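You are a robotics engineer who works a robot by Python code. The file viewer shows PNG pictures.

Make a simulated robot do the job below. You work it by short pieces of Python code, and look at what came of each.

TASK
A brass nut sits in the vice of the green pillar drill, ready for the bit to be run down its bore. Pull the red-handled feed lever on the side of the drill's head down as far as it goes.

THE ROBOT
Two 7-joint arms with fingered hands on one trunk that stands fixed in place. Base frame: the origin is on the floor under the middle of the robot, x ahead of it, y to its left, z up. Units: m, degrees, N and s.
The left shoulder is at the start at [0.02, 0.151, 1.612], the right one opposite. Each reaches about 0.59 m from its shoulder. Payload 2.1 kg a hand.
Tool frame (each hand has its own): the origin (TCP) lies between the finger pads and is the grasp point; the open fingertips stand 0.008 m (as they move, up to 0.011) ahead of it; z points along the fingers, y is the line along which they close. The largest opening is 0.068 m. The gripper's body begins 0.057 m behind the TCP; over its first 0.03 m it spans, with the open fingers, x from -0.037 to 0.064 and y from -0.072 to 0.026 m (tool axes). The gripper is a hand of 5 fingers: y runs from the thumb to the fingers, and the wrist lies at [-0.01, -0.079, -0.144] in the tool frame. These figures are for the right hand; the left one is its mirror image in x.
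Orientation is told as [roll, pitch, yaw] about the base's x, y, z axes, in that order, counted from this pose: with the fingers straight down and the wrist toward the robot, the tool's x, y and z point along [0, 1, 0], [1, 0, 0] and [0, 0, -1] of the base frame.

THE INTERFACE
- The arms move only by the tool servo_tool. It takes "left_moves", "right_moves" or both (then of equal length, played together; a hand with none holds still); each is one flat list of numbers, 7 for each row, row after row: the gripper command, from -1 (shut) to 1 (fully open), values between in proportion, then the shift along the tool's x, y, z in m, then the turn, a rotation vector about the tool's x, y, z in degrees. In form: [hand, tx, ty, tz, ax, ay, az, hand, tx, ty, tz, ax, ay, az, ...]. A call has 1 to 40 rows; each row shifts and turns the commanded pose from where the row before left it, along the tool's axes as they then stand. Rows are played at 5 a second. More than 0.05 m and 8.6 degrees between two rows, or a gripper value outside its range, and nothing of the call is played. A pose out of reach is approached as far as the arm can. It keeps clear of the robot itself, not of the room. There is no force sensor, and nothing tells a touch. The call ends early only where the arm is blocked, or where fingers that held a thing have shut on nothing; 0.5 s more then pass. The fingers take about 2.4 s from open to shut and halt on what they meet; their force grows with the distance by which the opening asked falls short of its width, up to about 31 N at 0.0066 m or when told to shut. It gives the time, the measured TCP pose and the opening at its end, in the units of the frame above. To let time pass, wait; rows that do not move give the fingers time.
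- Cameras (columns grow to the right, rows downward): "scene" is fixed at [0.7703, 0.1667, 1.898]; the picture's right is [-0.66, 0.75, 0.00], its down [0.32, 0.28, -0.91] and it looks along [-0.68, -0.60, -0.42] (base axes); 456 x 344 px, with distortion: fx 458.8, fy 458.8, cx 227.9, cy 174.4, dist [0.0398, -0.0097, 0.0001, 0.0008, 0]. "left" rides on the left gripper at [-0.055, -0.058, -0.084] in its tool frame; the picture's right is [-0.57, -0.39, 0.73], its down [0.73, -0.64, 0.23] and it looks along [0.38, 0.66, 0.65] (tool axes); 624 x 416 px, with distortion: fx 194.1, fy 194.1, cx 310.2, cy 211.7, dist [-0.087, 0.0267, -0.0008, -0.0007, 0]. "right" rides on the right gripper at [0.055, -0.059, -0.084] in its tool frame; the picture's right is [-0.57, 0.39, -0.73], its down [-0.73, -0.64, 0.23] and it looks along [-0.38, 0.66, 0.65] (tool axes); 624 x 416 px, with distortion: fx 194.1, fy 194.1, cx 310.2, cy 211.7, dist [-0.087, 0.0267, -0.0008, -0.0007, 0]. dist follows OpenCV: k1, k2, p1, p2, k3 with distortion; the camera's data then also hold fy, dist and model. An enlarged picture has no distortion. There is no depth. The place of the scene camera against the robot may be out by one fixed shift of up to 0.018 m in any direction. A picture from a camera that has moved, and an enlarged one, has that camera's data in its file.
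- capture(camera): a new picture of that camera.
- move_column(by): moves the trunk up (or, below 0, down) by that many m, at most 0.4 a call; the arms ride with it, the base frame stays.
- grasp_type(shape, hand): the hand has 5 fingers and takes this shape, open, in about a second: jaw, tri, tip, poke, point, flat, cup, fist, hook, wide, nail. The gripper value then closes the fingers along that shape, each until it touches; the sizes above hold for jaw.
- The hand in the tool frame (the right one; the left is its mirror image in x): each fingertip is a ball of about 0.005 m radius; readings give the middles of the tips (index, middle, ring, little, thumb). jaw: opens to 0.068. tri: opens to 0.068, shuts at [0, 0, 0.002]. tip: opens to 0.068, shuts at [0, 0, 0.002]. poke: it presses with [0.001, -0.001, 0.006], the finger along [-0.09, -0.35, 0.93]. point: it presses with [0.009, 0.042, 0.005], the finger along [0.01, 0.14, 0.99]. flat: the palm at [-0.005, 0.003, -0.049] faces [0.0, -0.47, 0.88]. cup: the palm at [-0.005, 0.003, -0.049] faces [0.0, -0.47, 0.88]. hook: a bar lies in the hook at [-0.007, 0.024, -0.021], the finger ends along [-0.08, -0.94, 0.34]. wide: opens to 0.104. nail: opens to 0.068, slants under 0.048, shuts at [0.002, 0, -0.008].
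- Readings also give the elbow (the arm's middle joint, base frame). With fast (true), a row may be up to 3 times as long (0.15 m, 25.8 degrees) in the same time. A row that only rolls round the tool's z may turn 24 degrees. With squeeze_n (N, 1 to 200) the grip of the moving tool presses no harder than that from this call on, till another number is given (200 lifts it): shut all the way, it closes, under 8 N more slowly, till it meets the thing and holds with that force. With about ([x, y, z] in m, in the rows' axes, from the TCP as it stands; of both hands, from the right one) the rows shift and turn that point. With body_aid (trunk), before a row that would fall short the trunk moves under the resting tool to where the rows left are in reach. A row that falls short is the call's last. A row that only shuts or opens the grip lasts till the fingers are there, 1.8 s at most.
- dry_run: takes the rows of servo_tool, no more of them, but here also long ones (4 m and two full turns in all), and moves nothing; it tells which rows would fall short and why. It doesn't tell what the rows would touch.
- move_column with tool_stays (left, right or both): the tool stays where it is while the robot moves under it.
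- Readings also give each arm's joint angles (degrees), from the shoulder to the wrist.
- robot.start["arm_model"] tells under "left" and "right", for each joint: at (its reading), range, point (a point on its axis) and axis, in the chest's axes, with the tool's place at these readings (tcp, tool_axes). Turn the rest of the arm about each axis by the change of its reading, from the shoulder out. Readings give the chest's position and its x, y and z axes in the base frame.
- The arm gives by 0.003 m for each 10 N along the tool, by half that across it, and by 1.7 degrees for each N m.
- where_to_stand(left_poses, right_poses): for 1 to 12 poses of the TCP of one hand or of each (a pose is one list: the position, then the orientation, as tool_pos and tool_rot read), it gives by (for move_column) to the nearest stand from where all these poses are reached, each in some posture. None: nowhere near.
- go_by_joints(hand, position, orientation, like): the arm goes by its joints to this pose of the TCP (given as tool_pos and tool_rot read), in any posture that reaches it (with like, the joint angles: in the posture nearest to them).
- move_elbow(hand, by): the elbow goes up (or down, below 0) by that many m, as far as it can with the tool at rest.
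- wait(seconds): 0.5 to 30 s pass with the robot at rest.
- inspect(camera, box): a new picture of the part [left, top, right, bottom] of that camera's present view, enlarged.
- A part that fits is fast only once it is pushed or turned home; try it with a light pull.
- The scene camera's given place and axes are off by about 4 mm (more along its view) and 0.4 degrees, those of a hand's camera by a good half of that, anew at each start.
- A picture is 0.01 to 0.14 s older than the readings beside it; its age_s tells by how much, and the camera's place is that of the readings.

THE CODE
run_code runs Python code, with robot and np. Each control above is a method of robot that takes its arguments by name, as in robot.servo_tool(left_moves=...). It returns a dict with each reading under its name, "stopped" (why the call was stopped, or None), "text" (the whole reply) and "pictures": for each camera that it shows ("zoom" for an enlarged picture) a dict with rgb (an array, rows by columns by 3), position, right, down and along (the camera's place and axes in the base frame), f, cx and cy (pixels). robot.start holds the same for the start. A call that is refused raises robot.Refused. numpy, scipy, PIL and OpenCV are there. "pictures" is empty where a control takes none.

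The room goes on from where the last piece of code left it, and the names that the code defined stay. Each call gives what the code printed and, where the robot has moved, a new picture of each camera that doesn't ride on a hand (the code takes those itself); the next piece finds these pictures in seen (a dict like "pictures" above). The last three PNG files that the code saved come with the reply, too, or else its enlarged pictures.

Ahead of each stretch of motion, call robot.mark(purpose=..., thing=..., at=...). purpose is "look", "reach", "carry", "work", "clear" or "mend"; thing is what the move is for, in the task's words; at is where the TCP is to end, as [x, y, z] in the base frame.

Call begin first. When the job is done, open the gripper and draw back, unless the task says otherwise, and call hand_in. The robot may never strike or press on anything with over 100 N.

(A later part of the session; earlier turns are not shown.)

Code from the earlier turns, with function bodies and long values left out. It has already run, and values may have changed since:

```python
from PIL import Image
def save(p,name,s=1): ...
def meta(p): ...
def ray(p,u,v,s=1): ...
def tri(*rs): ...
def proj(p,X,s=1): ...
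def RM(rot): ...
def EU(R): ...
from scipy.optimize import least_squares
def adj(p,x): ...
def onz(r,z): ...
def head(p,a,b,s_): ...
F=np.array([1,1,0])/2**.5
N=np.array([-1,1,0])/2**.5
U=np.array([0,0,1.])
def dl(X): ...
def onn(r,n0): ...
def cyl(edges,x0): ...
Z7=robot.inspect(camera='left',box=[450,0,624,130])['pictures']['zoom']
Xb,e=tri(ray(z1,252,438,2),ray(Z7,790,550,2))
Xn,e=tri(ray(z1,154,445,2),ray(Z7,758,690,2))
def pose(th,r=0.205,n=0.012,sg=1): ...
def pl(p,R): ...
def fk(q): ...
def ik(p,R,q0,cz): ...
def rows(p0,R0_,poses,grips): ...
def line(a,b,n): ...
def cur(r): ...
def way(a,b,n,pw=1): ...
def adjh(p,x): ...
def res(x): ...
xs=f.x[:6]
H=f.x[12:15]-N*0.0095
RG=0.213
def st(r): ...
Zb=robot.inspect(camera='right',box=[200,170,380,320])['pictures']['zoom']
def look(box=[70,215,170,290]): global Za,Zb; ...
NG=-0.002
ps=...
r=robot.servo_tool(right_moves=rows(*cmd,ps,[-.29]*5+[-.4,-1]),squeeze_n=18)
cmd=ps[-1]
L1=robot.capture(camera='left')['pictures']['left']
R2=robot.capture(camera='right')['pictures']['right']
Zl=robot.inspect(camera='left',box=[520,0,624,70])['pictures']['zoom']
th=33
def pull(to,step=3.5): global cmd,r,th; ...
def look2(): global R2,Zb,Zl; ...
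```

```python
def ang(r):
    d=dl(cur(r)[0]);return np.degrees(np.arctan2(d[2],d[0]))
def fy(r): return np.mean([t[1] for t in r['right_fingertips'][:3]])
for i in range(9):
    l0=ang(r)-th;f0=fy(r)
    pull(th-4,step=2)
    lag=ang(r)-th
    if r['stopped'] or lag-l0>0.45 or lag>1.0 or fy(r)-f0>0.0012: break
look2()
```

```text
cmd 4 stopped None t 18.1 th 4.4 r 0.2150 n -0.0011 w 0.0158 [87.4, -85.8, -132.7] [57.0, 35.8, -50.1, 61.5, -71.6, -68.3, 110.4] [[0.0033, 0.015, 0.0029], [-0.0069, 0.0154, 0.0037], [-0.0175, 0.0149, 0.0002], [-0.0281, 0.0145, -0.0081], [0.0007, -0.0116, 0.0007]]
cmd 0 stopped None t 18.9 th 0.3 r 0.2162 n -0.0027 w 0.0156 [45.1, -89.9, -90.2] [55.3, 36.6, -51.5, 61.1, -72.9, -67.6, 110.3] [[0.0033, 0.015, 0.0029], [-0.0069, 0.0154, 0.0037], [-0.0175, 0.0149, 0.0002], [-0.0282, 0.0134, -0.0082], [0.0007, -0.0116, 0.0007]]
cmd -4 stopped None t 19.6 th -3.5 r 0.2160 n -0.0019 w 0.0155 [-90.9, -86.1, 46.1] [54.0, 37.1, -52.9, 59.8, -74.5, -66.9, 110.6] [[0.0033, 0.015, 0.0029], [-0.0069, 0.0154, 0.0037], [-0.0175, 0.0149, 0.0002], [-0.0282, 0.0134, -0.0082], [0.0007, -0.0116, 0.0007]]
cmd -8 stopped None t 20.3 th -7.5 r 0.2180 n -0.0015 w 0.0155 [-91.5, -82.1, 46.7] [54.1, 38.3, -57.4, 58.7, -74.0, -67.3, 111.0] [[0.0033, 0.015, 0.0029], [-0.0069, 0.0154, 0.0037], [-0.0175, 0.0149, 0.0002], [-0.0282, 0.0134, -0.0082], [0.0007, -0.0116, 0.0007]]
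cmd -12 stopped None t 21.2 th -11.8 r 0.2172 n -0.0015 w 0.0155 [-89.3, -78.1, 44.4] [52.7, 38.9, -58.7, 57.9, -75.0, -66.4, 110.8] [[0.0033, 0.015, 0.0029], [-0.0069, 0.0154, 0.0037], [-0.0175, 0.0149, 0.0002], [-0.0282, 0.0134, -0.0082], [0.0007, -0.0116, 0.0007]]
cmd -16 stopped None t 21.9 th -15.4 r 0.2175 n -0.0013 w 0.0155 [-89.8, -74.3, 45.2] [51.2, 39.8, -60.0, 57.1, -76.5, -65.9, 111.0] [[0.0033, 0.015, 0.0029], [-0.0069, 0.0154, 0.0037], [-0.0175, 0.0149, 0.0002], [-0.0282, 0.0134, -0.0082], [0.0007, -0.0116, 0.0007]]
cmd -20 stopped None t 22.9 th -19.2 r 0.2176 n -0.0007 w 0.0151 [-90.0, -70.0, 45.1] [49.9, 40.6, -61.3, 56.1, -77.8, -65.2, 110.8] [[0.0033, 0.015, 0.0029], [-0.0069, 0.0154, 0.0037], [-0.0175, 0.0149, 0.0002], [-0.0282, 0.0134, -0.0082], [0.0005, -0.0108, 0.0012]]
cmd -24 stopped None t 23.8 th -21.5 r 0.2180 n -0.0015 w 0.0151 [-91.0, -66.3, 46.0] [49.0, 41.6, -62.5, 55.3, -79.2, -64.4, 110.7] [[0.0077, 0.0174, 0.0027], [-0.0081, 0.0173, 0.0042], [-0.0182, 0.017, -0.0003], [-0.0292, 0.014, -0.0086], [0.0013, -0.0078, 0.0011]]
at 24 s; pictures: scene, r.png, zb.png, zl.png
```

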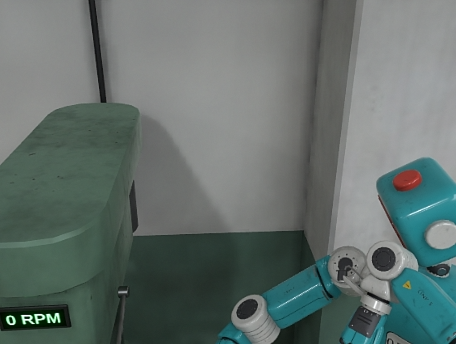

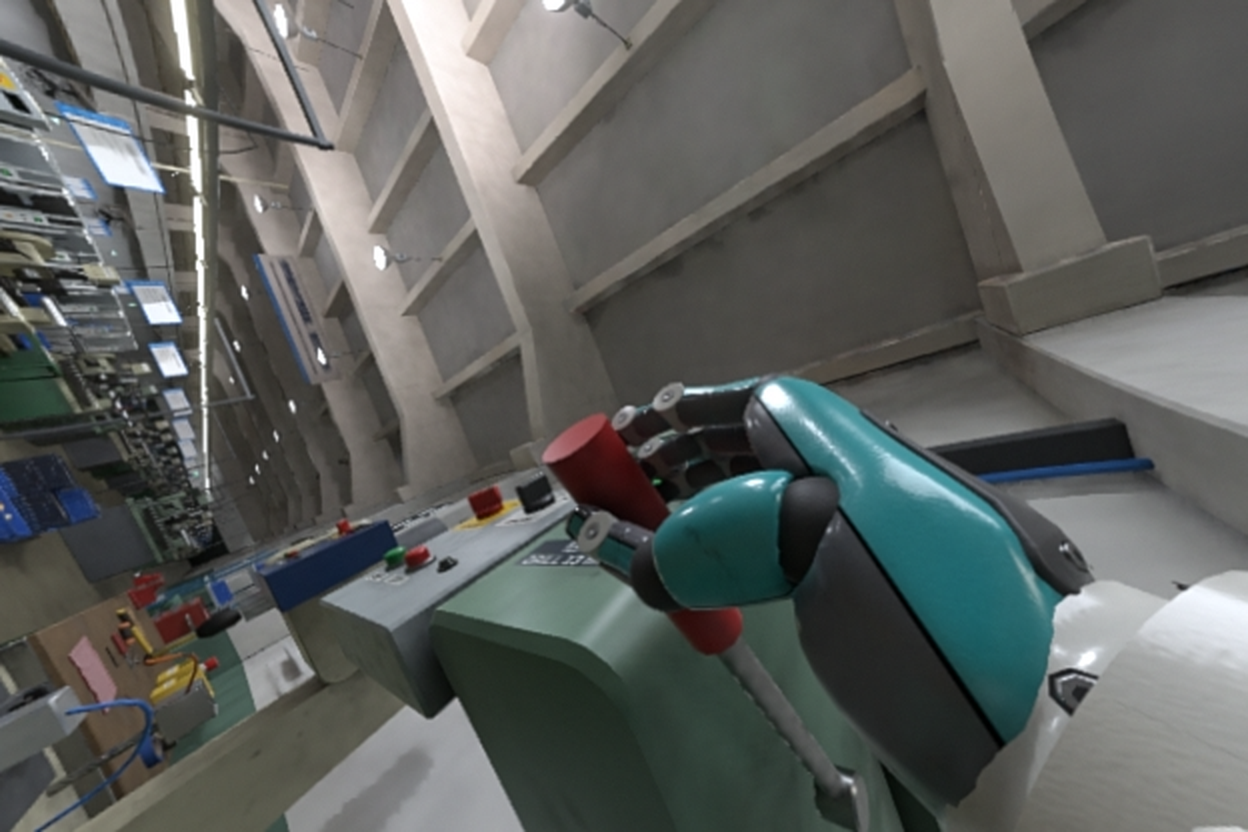

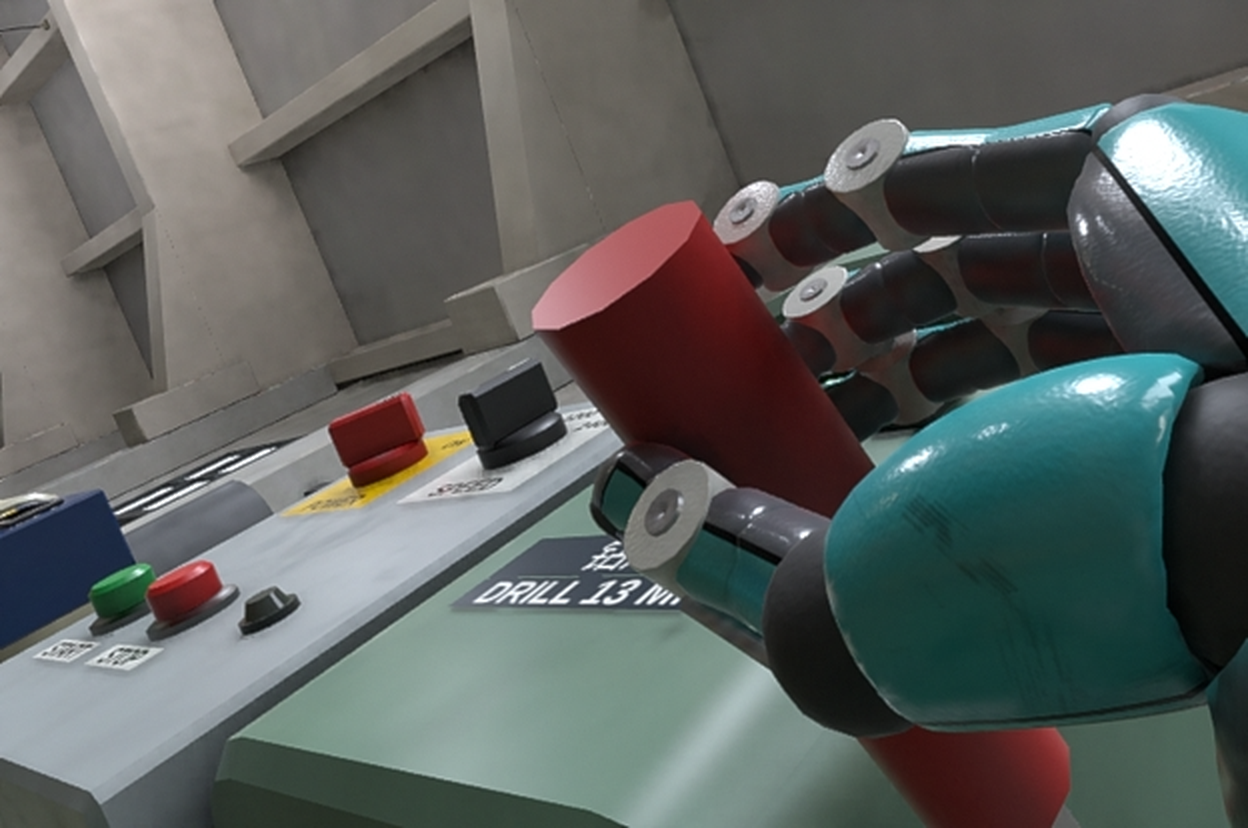

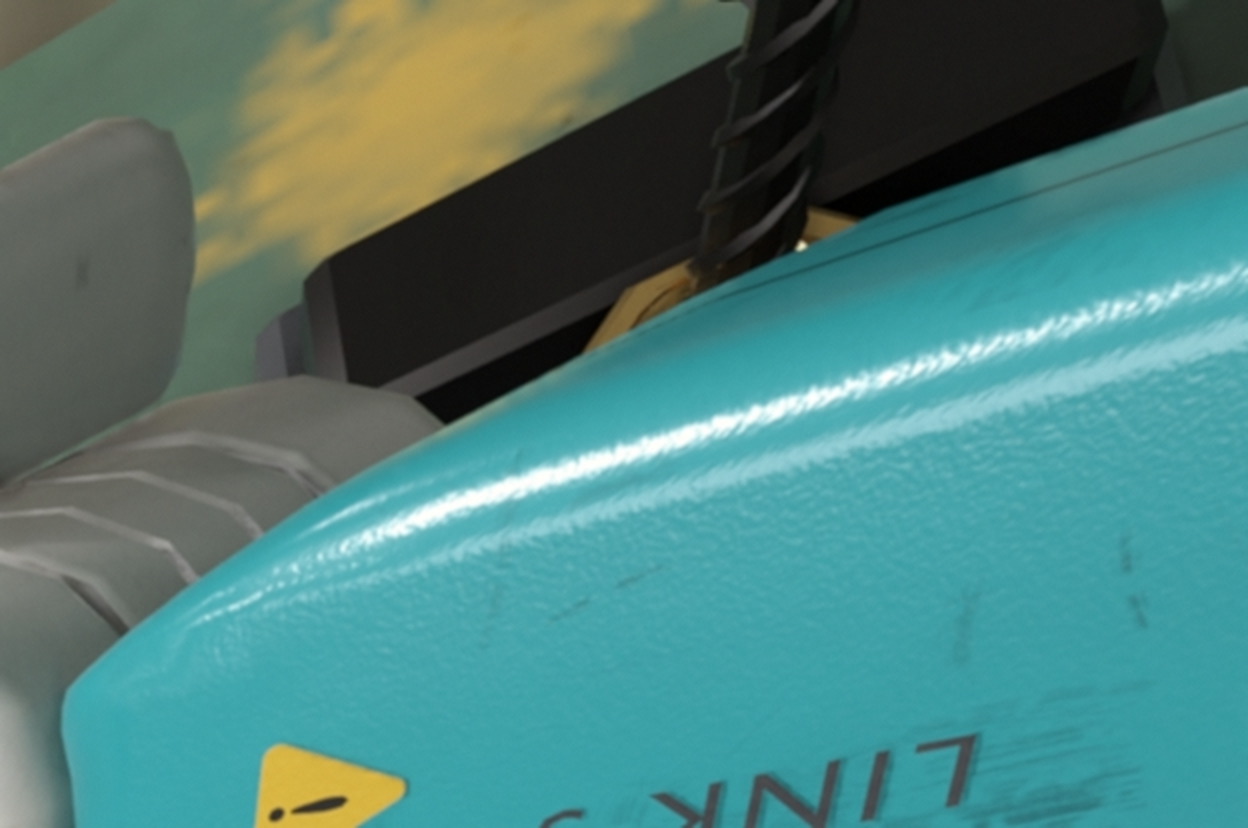

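```python
S0=robot.inspect(camera='scene',box=[80,280,165,344])['pictures']['zoom'];save(S0,'s0.png',3)
ps=[pose(-22.5,r=RG,n=NG),pose(-21,r=RG,n=NG),pose(-20.3,r=RG,n=NG),pose(-20.3,r=RG,n=NG)]
robot.mark(purpose='clear',thing='red-handled feed lever',at=[float(v) for v in ps[-1][0]])
r=robot.servo_tool(right_moves=rows(*cmd,ps,[-1,-1,-0.2,0.25]));cmd=ps[-1];st(r)
S1=robot.inspect(camera='scene',box=[80,280,165,344])['pictures']['zoom']
Image.fromarray(np.hstack([S0['rgb'],S1['rgb']]).astype('uint8')).resize((1824,694),Image.LANCZOS).save('s.png')
Zb=robot.inspect(camera='right',box=[200,170,380,320])['pictures']['zoom'];save(Zb,'zb.png',2)
Zl=robot.inspect(camera='left',box=[520,0,624,70])['pictures']['zoom'];save(Zl,'zl.png',2)
```

```text
stopped None t 25.6 th -19.5 r 0.2165 n -0.0004 w 0.0502 [-90.1, -69.9, 45.0] [49.7, 40.6, -61.1, 56.0, -78.0, -65.1, 110.7] [[0.0033, 0.0333, 0.0022], [-0.0084, 0.0316, 0.0017], [-0.018, 0.0302, 0.0], [-0.028, 0.0285, -0.0086], [0.0008, -0.0267, 0.0033]]
at 26 s; pictures: scene, s.png, zb.png, zl.png
```

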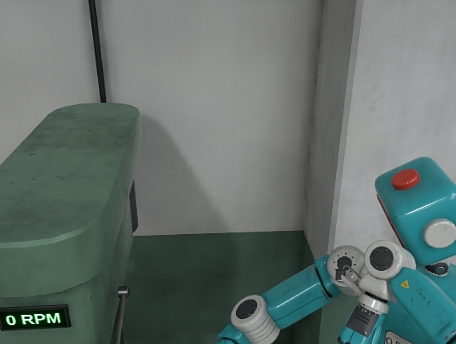

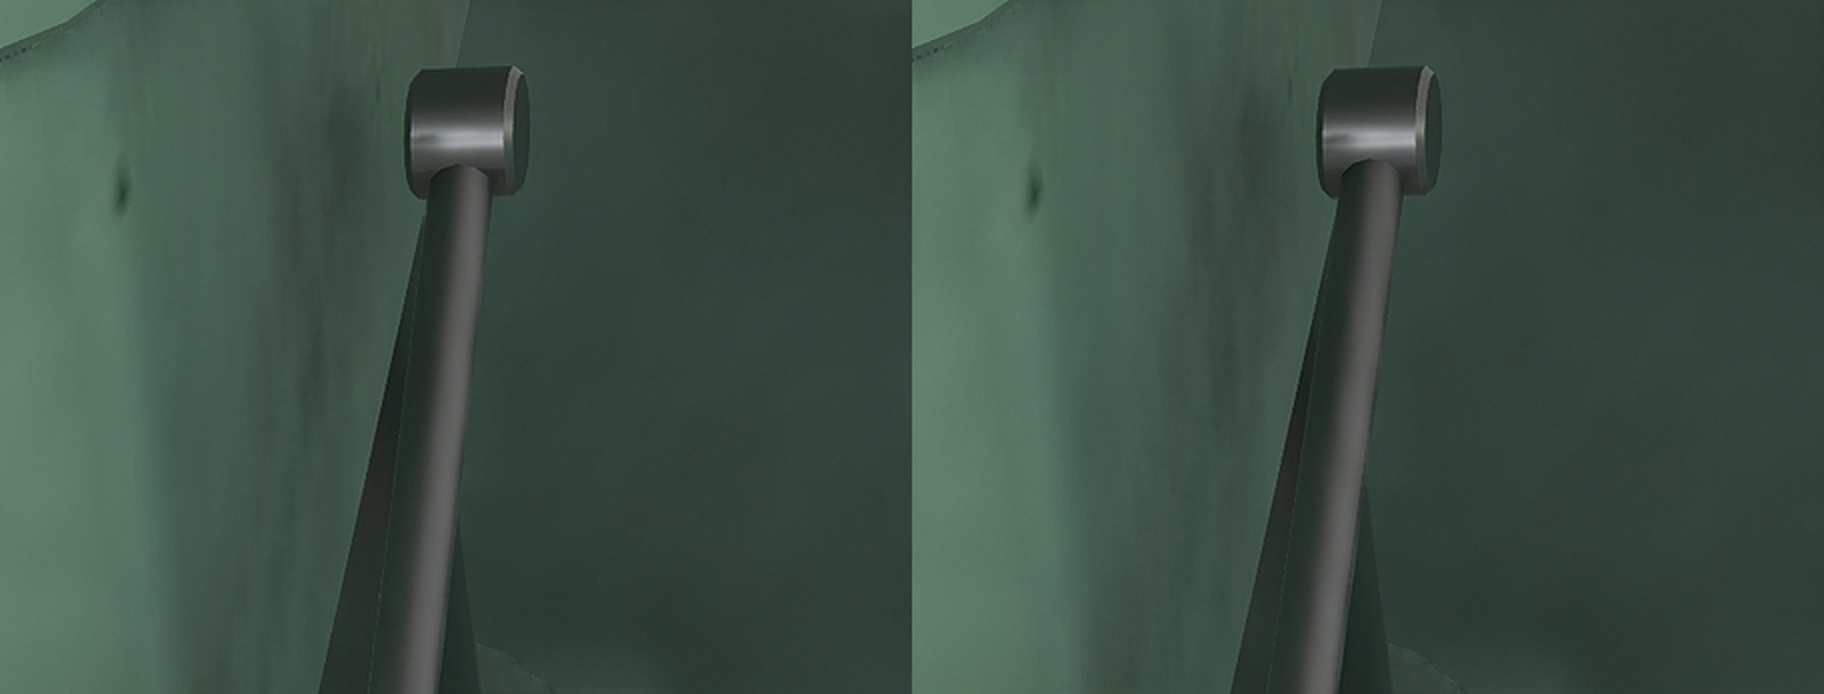

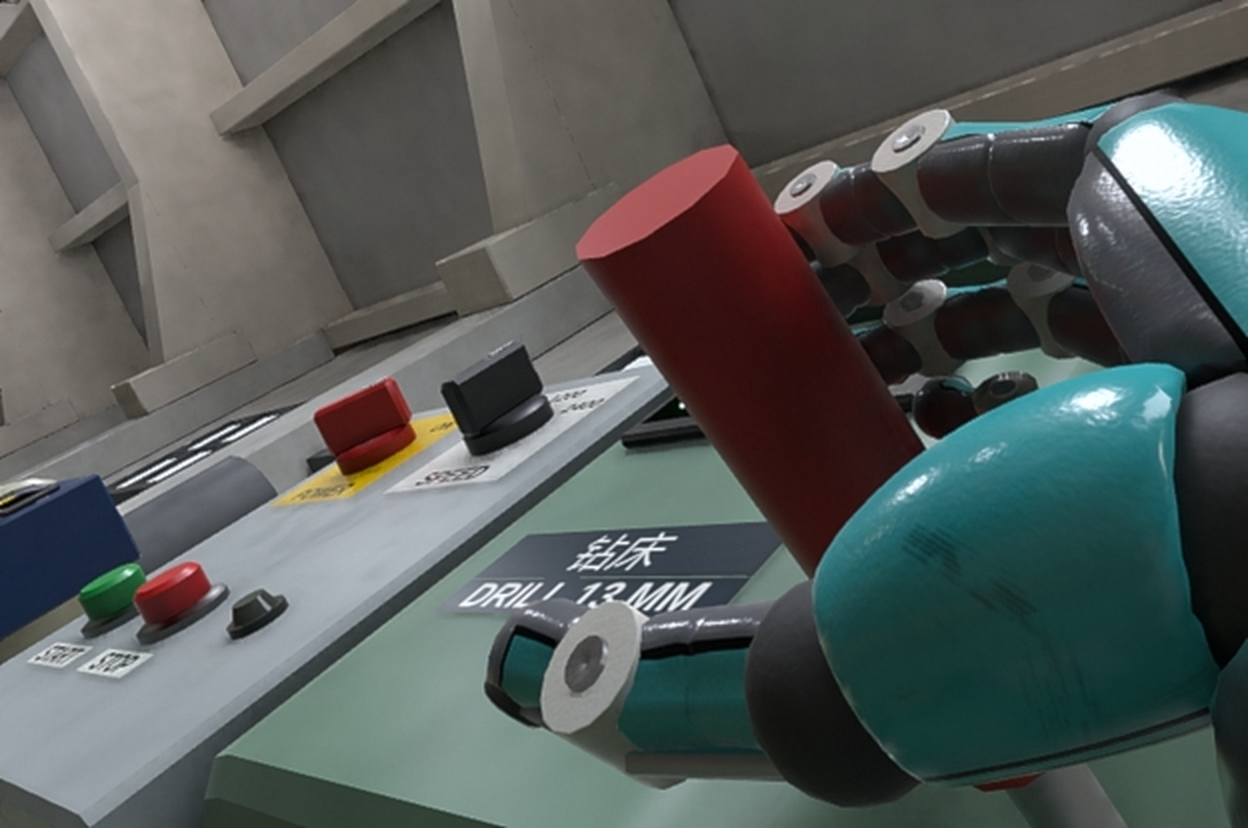

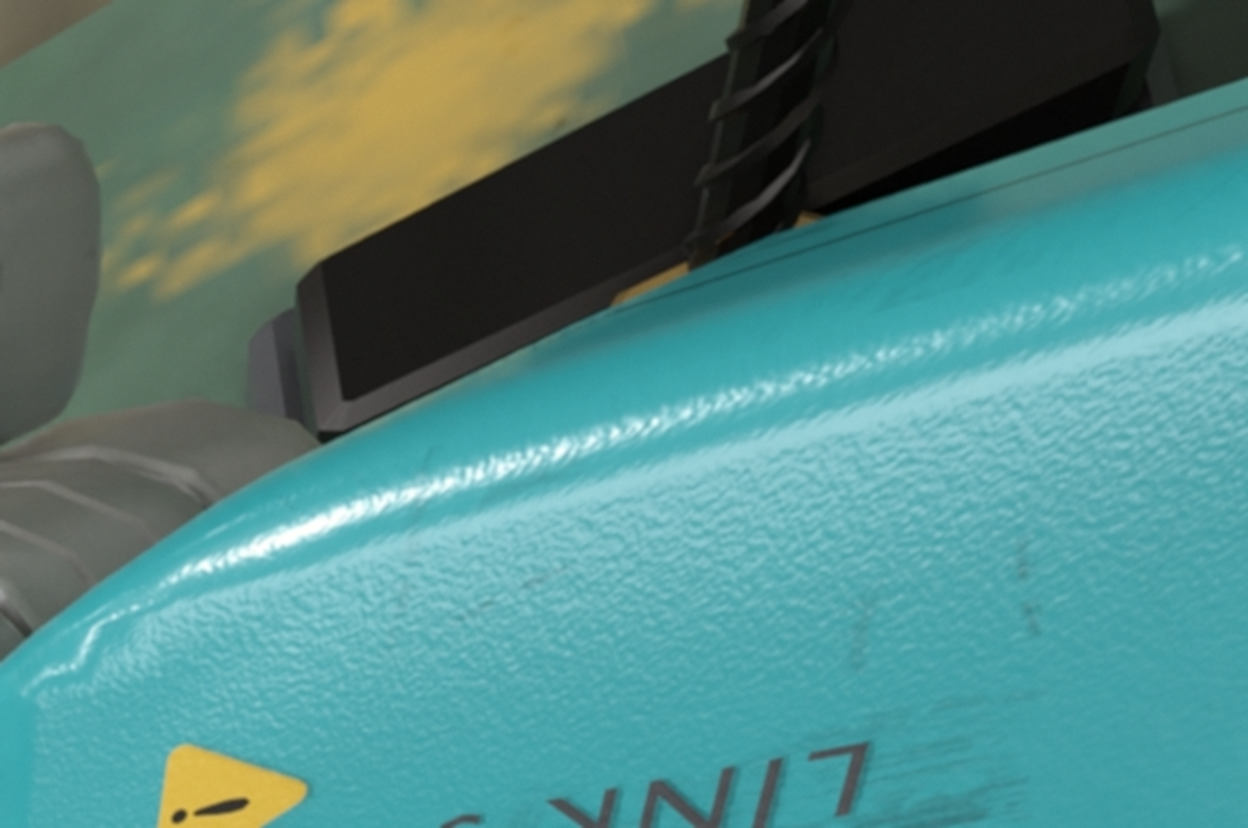

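```python
s0=adj(S0,xs)
def lever_angle(p,pix,s_):
    def rs(x):
        t=np.radians(x[0]);a=np.cos(t)*F+np.sin(t)*U;out=[]
        for q in pix:
            o,d=ray(p,*q,s_);n=np.cross(d,a);n/=np.linalg.norm(n);out.append((abs((o-H-N*x[1])@n)-x[2])*1e3)
        return out
    return least_squares(rs,[-18,0,.0057]).x
print(lever_angle(s0,[(428,200),(491,200),(369,690),(438,690)],2),lever_angle(s0,[(1338-912,200),(1402-912,200),(1270-912,690),(1342-912,690)],2))
Zc=robot.inspect(camera='left',box=[520,0,624,12])['pictures']['zoom'];save(Zc,'zc.png',2)
print([proj(Zc,Xn+[0,0,h],2) for h in(0,.02,.04,.06,.08,.1)])
print([proj(Z7,Xb+[0,0,h],2) for h in(0,.02,.04,.06,.08,.1,.12)])
Image.fromarray(Z7['rgb'][130:300,340:500].astype('uint8')).point(lambda v:min(255,v*2)).resize((960,1020),Image.LANCZOS).save('z7c.png')
```

```text
[-20.3086  -0.0003   0.0057] [-16.3559  -0.0003   0.0058]
[array([836.2594, 650.1962]), array([867.2617, 515.1823]), array([900.5937, 370.0225]), array([936.5283, 213.5285]), array([975.3827,  44.319 ]), array([1017.5278, -139.2216])]
[array([787.466 , 549.7721]), array([794.7599, 517.6069]), array([802.4718, 483.5981]), array([810.6389, 447.5824]), array([819.3025, 409.3767]), array([828.5095, 368.7751]), array([838.3125, 325.5448])]
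at 26 s; pictures: zc.png, z7c.png
```

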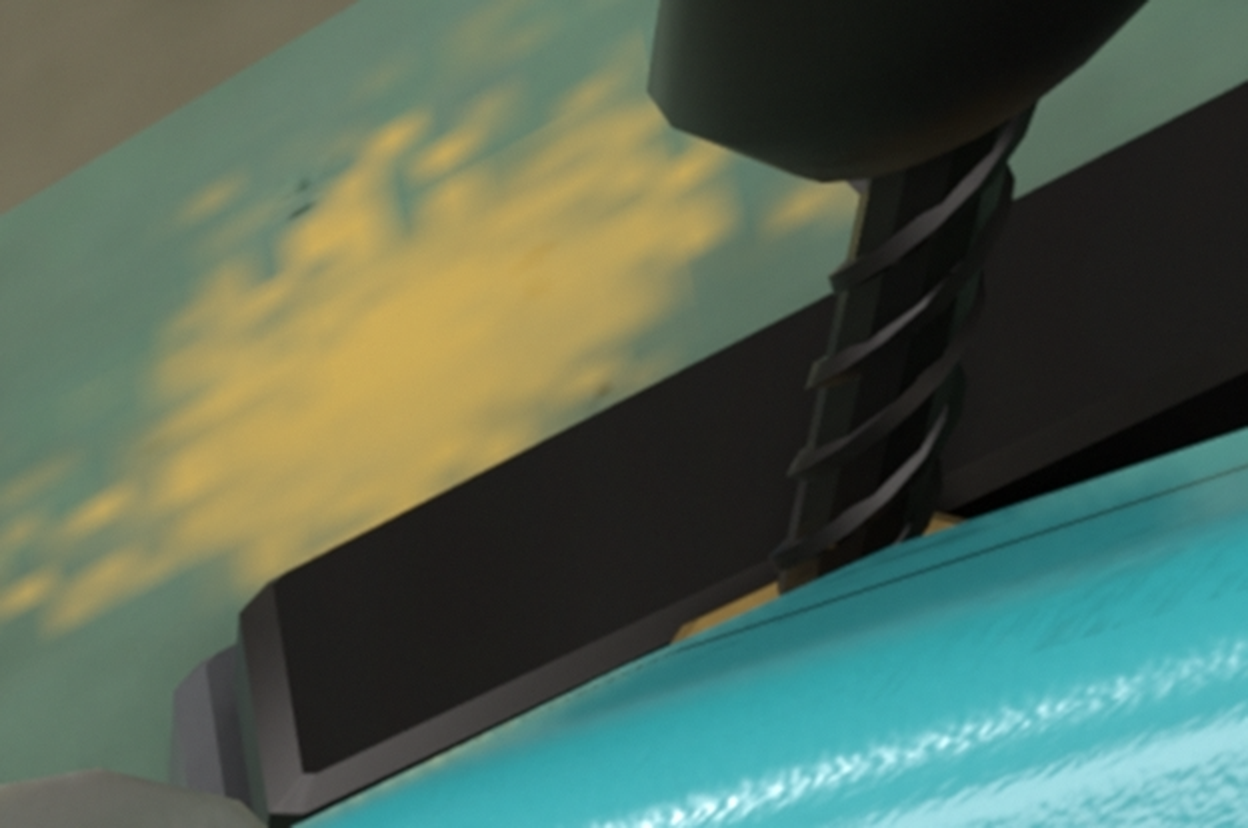

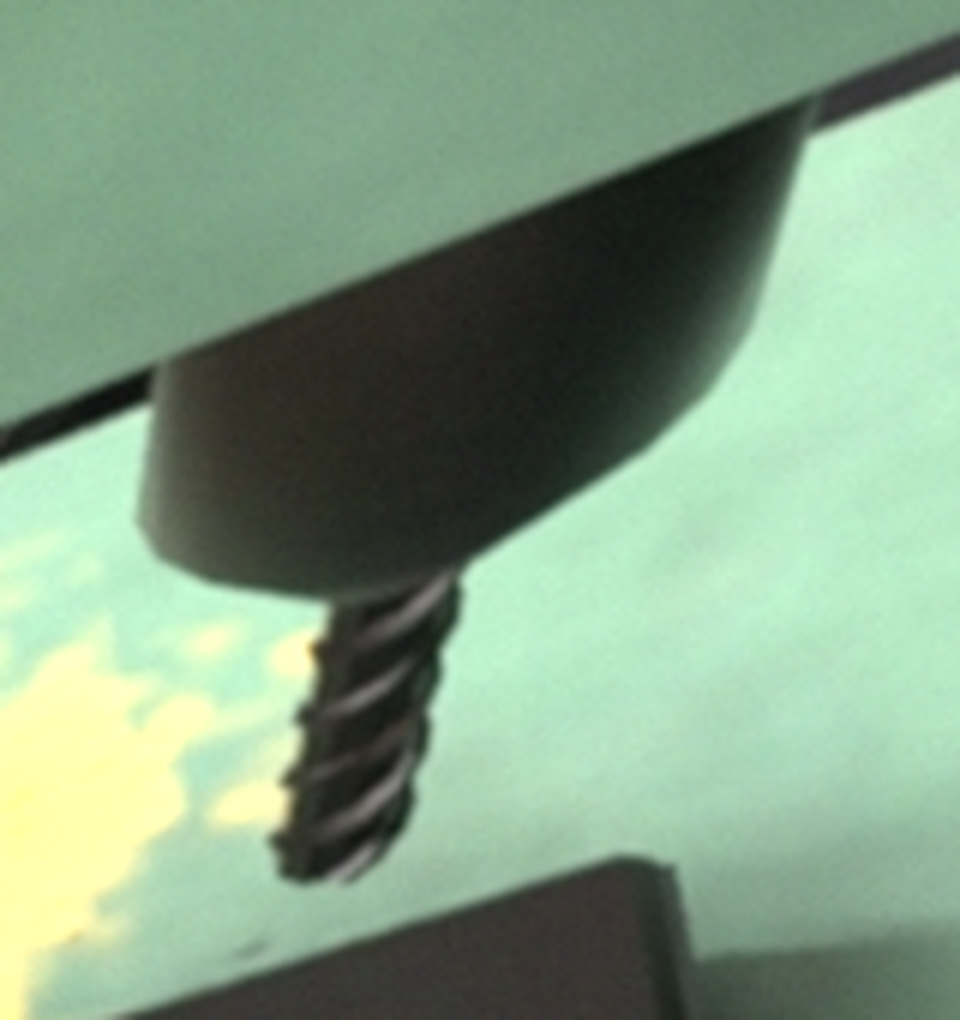

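```python
ps=[pose(t,r=RG,n=NG) for t in(-18.5,-16,-13,-10,-7,-4,-1)]
robot.mark(purpose='clear',thing='red-handled feed lever',at=[float(v) for v in ps[-1][0]])
r=robot.servo_tool(right_moves=rows(*cmd,ps,[.2,.1,0,0,0,0,0]));cmd=ps[-1];st(r)
S1=robot.inspect(camera='scene',box=[80,280,165,344])['pictures']['zoom'];save(S1,'s.png',2)
Zb=robot.inspect(camera='right',box=[200,170,380,320])['pictures']['zoom'];save(Zb,'zb.png',2)
```

```text
stopped None t 27.8 th -1.0 r 0.2164 n -0.0015 w 0.0339 [-85.6, -88.9, 40.5] [55.8, 36.6, -53.3, 60.0, -72.7, -67.8, 110.7] [[0.0041, 0.0213, 0.0021], [-0.0067, 0.021, 0.0027], [-0.0184, 0.0213, 0.0008], [-0.0277, 0.0231, -0.0076], [-0.0001, -0.0232, 0.0024]]
at 28 s; pictures: scene, s.png, zb.png
```

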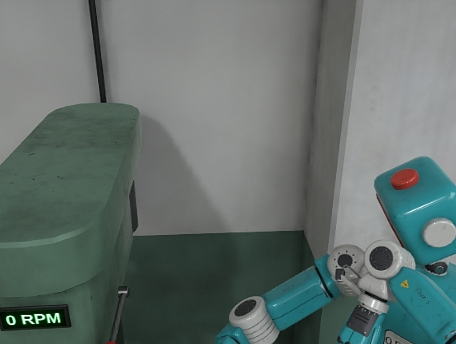

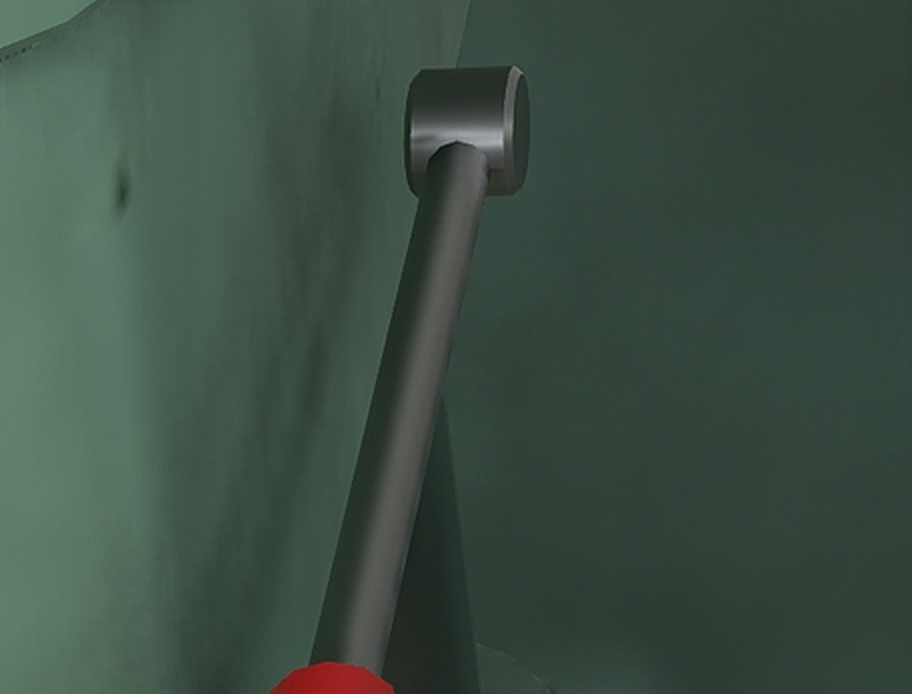

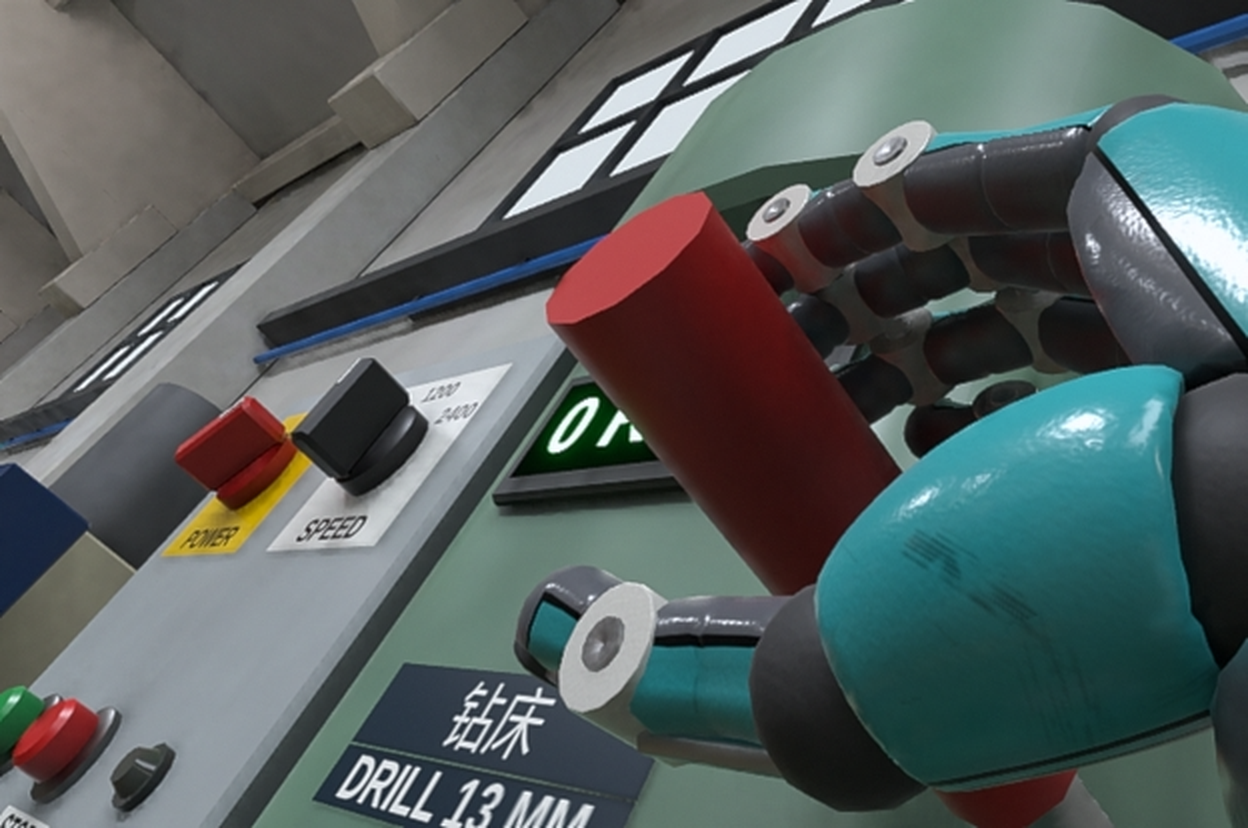

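```python
seq=[(2,NG),(7,NG),(13,NG),(19,NG),(25,NG),(31,NG),(36,NG),(40,0),(44,.0035),(47.5,.0062),(51,.008),(54,.0087),(56.5,.009),(58.5,.0093),(60,.0095),(61.3,.0095)]
ps=[pose(t,r=RG,n=n) for t,n in seq]
gr=[-.1,-.2]+[-.25]*14
out=[pose(61.5,r=RG,n=n) for n in(.011,.018,.035,.06,.085,.105,.115)]
ps+=out;gr+=[0,.2,.4,.6,.8,1,1]
mv=rows(*cmd,ps,gr)
d=robot.dry_run(right_moves=mv)['text'];print(d)
if d.startswith('every'):
    robot.mark(purpose='clear',thing='red-handled feed lever',at=[float(v) for v in ps[-1][0]])
    r=robot.servo_tool(right_moves=mv);cmd=ps[-1];st(r)
    save(robot.inspect(camera='scene',box=[70,220,170,305])['pictures']['zoom'],'s.png',3)
    save(robot.capture(camera='right')['pictures']['right'],'r.png',2)
    save(robot.inspect(camera='left',box=[520,0,624,70])['pictures']['zoom'],'zl.png',2)
```

```text
every row is in reach
right fingertips at the last pose, as now bent (base frame): [[0.326, -0.339, 1.506], [0.323, -0.343, 1.496], [0.317, -0.345, 1.487], [0.307, -0.344, 1.479], [0.352, -0.313, 1.482]]
stopped None t 33.1 th 61.1 r 0.2134 n 0.1175 w 0.0631 [90.0, -28.4, -134.7] [66.1, 37.1, -24.3, 113.7, -54.5, -103.2, 89.2] [[0.0039, 0.0384, 0.0023], [-0.0072, 0.0375, 0.0031], [-0.0178, 0.0388, -0.0002], [-0.0276, 0.038, -0.0129], [0.0001, -0.0388, 0.0011]]
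at 33 s; pictures: scene, s.png, r.png, zl.png
```

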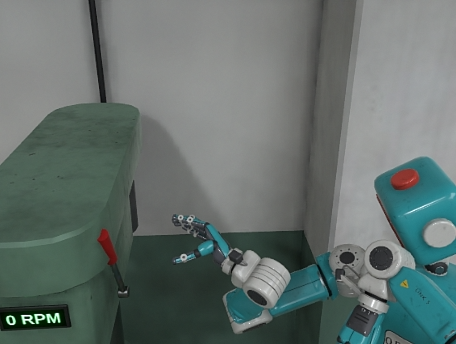

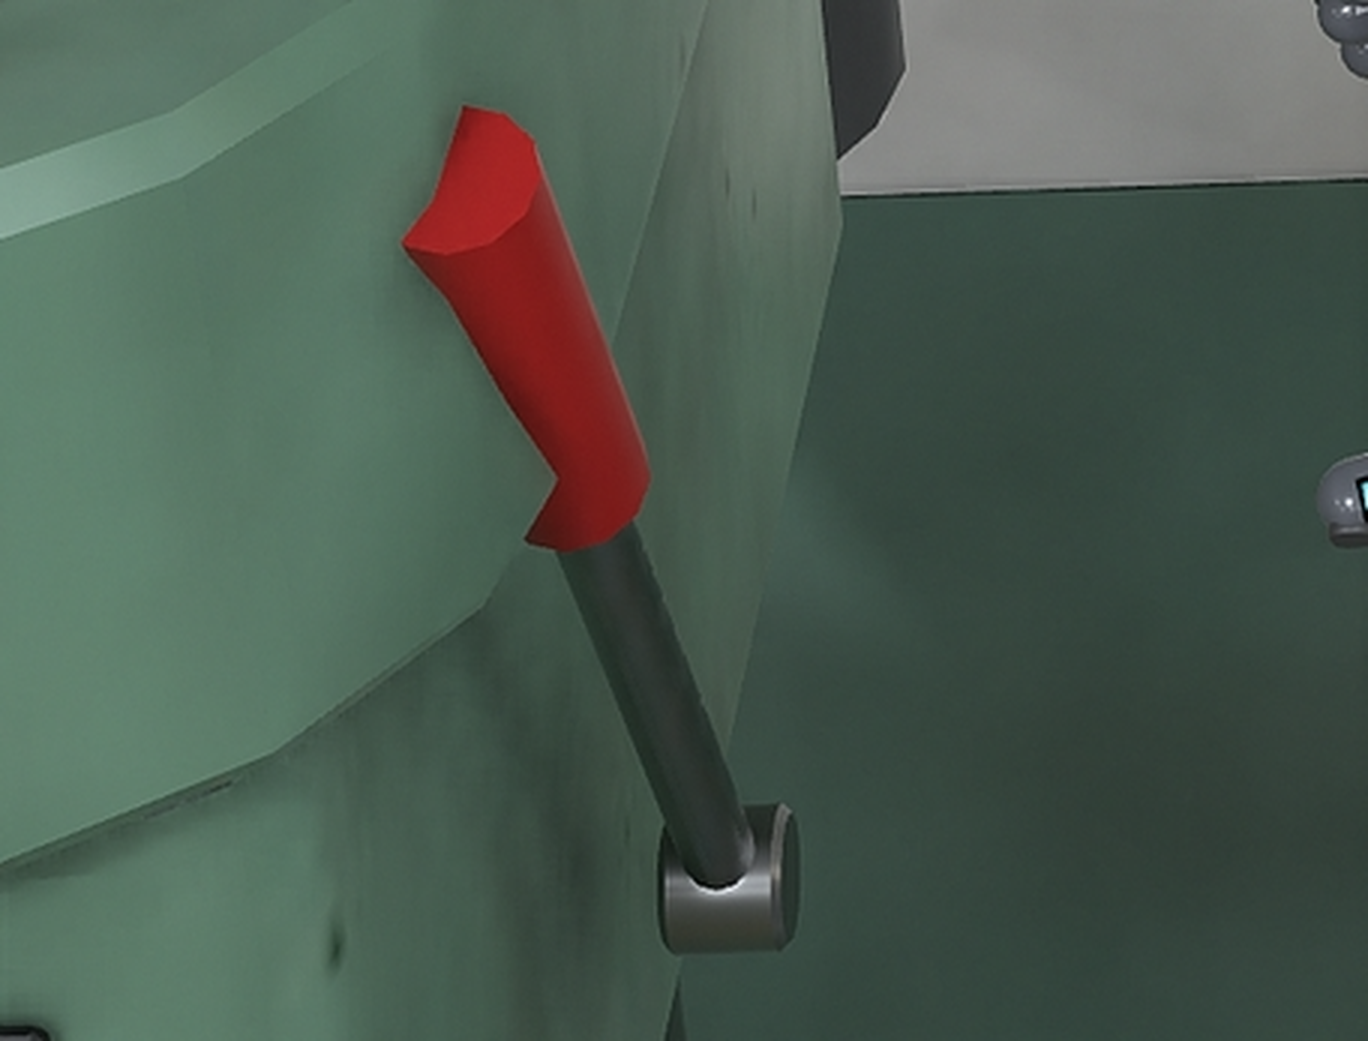

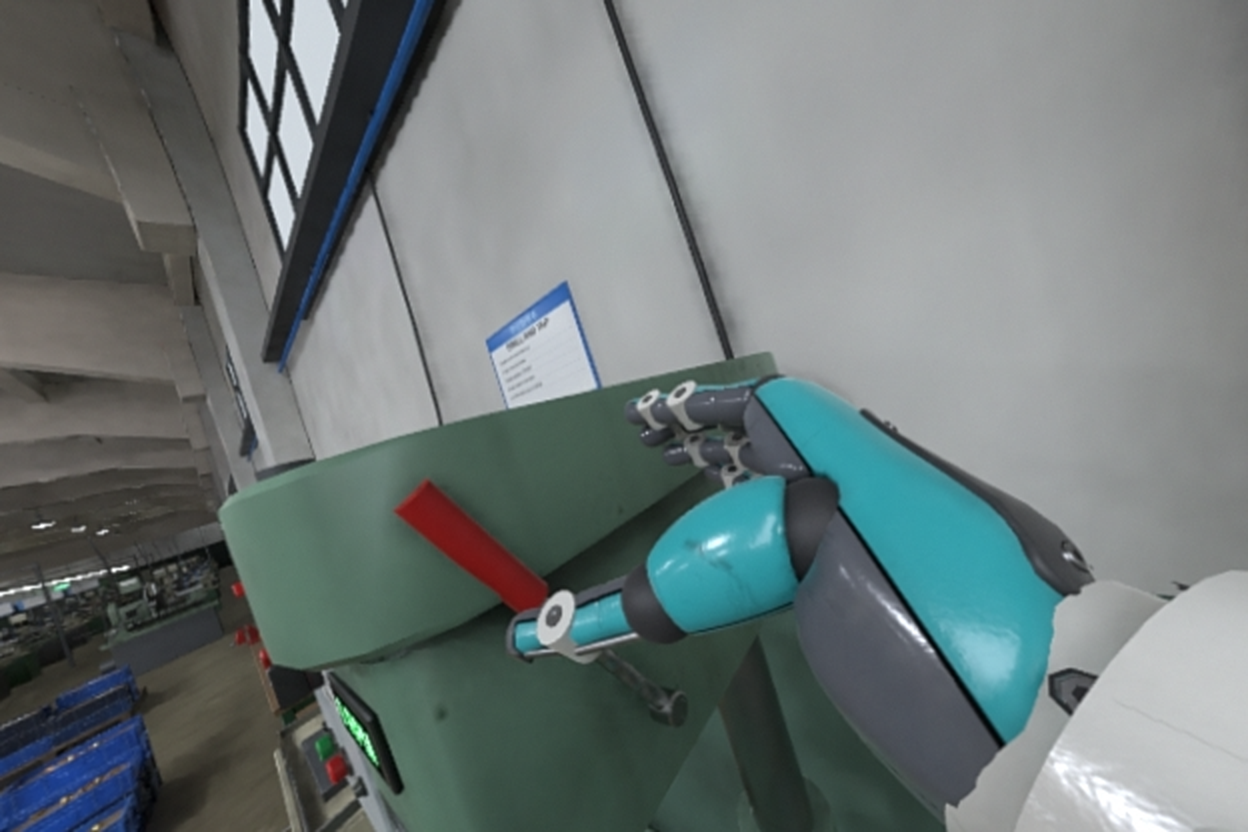

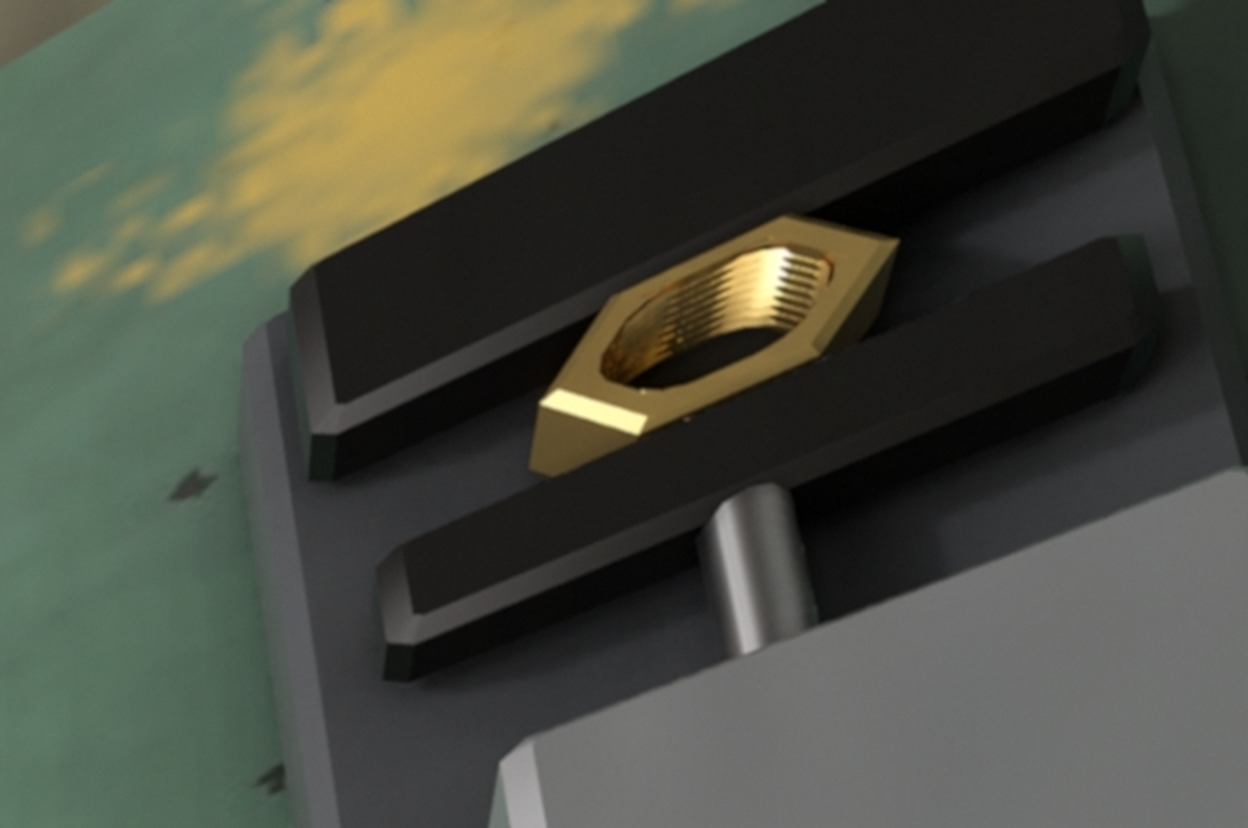

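Request:
hand_in()

```text
Handed in.
```

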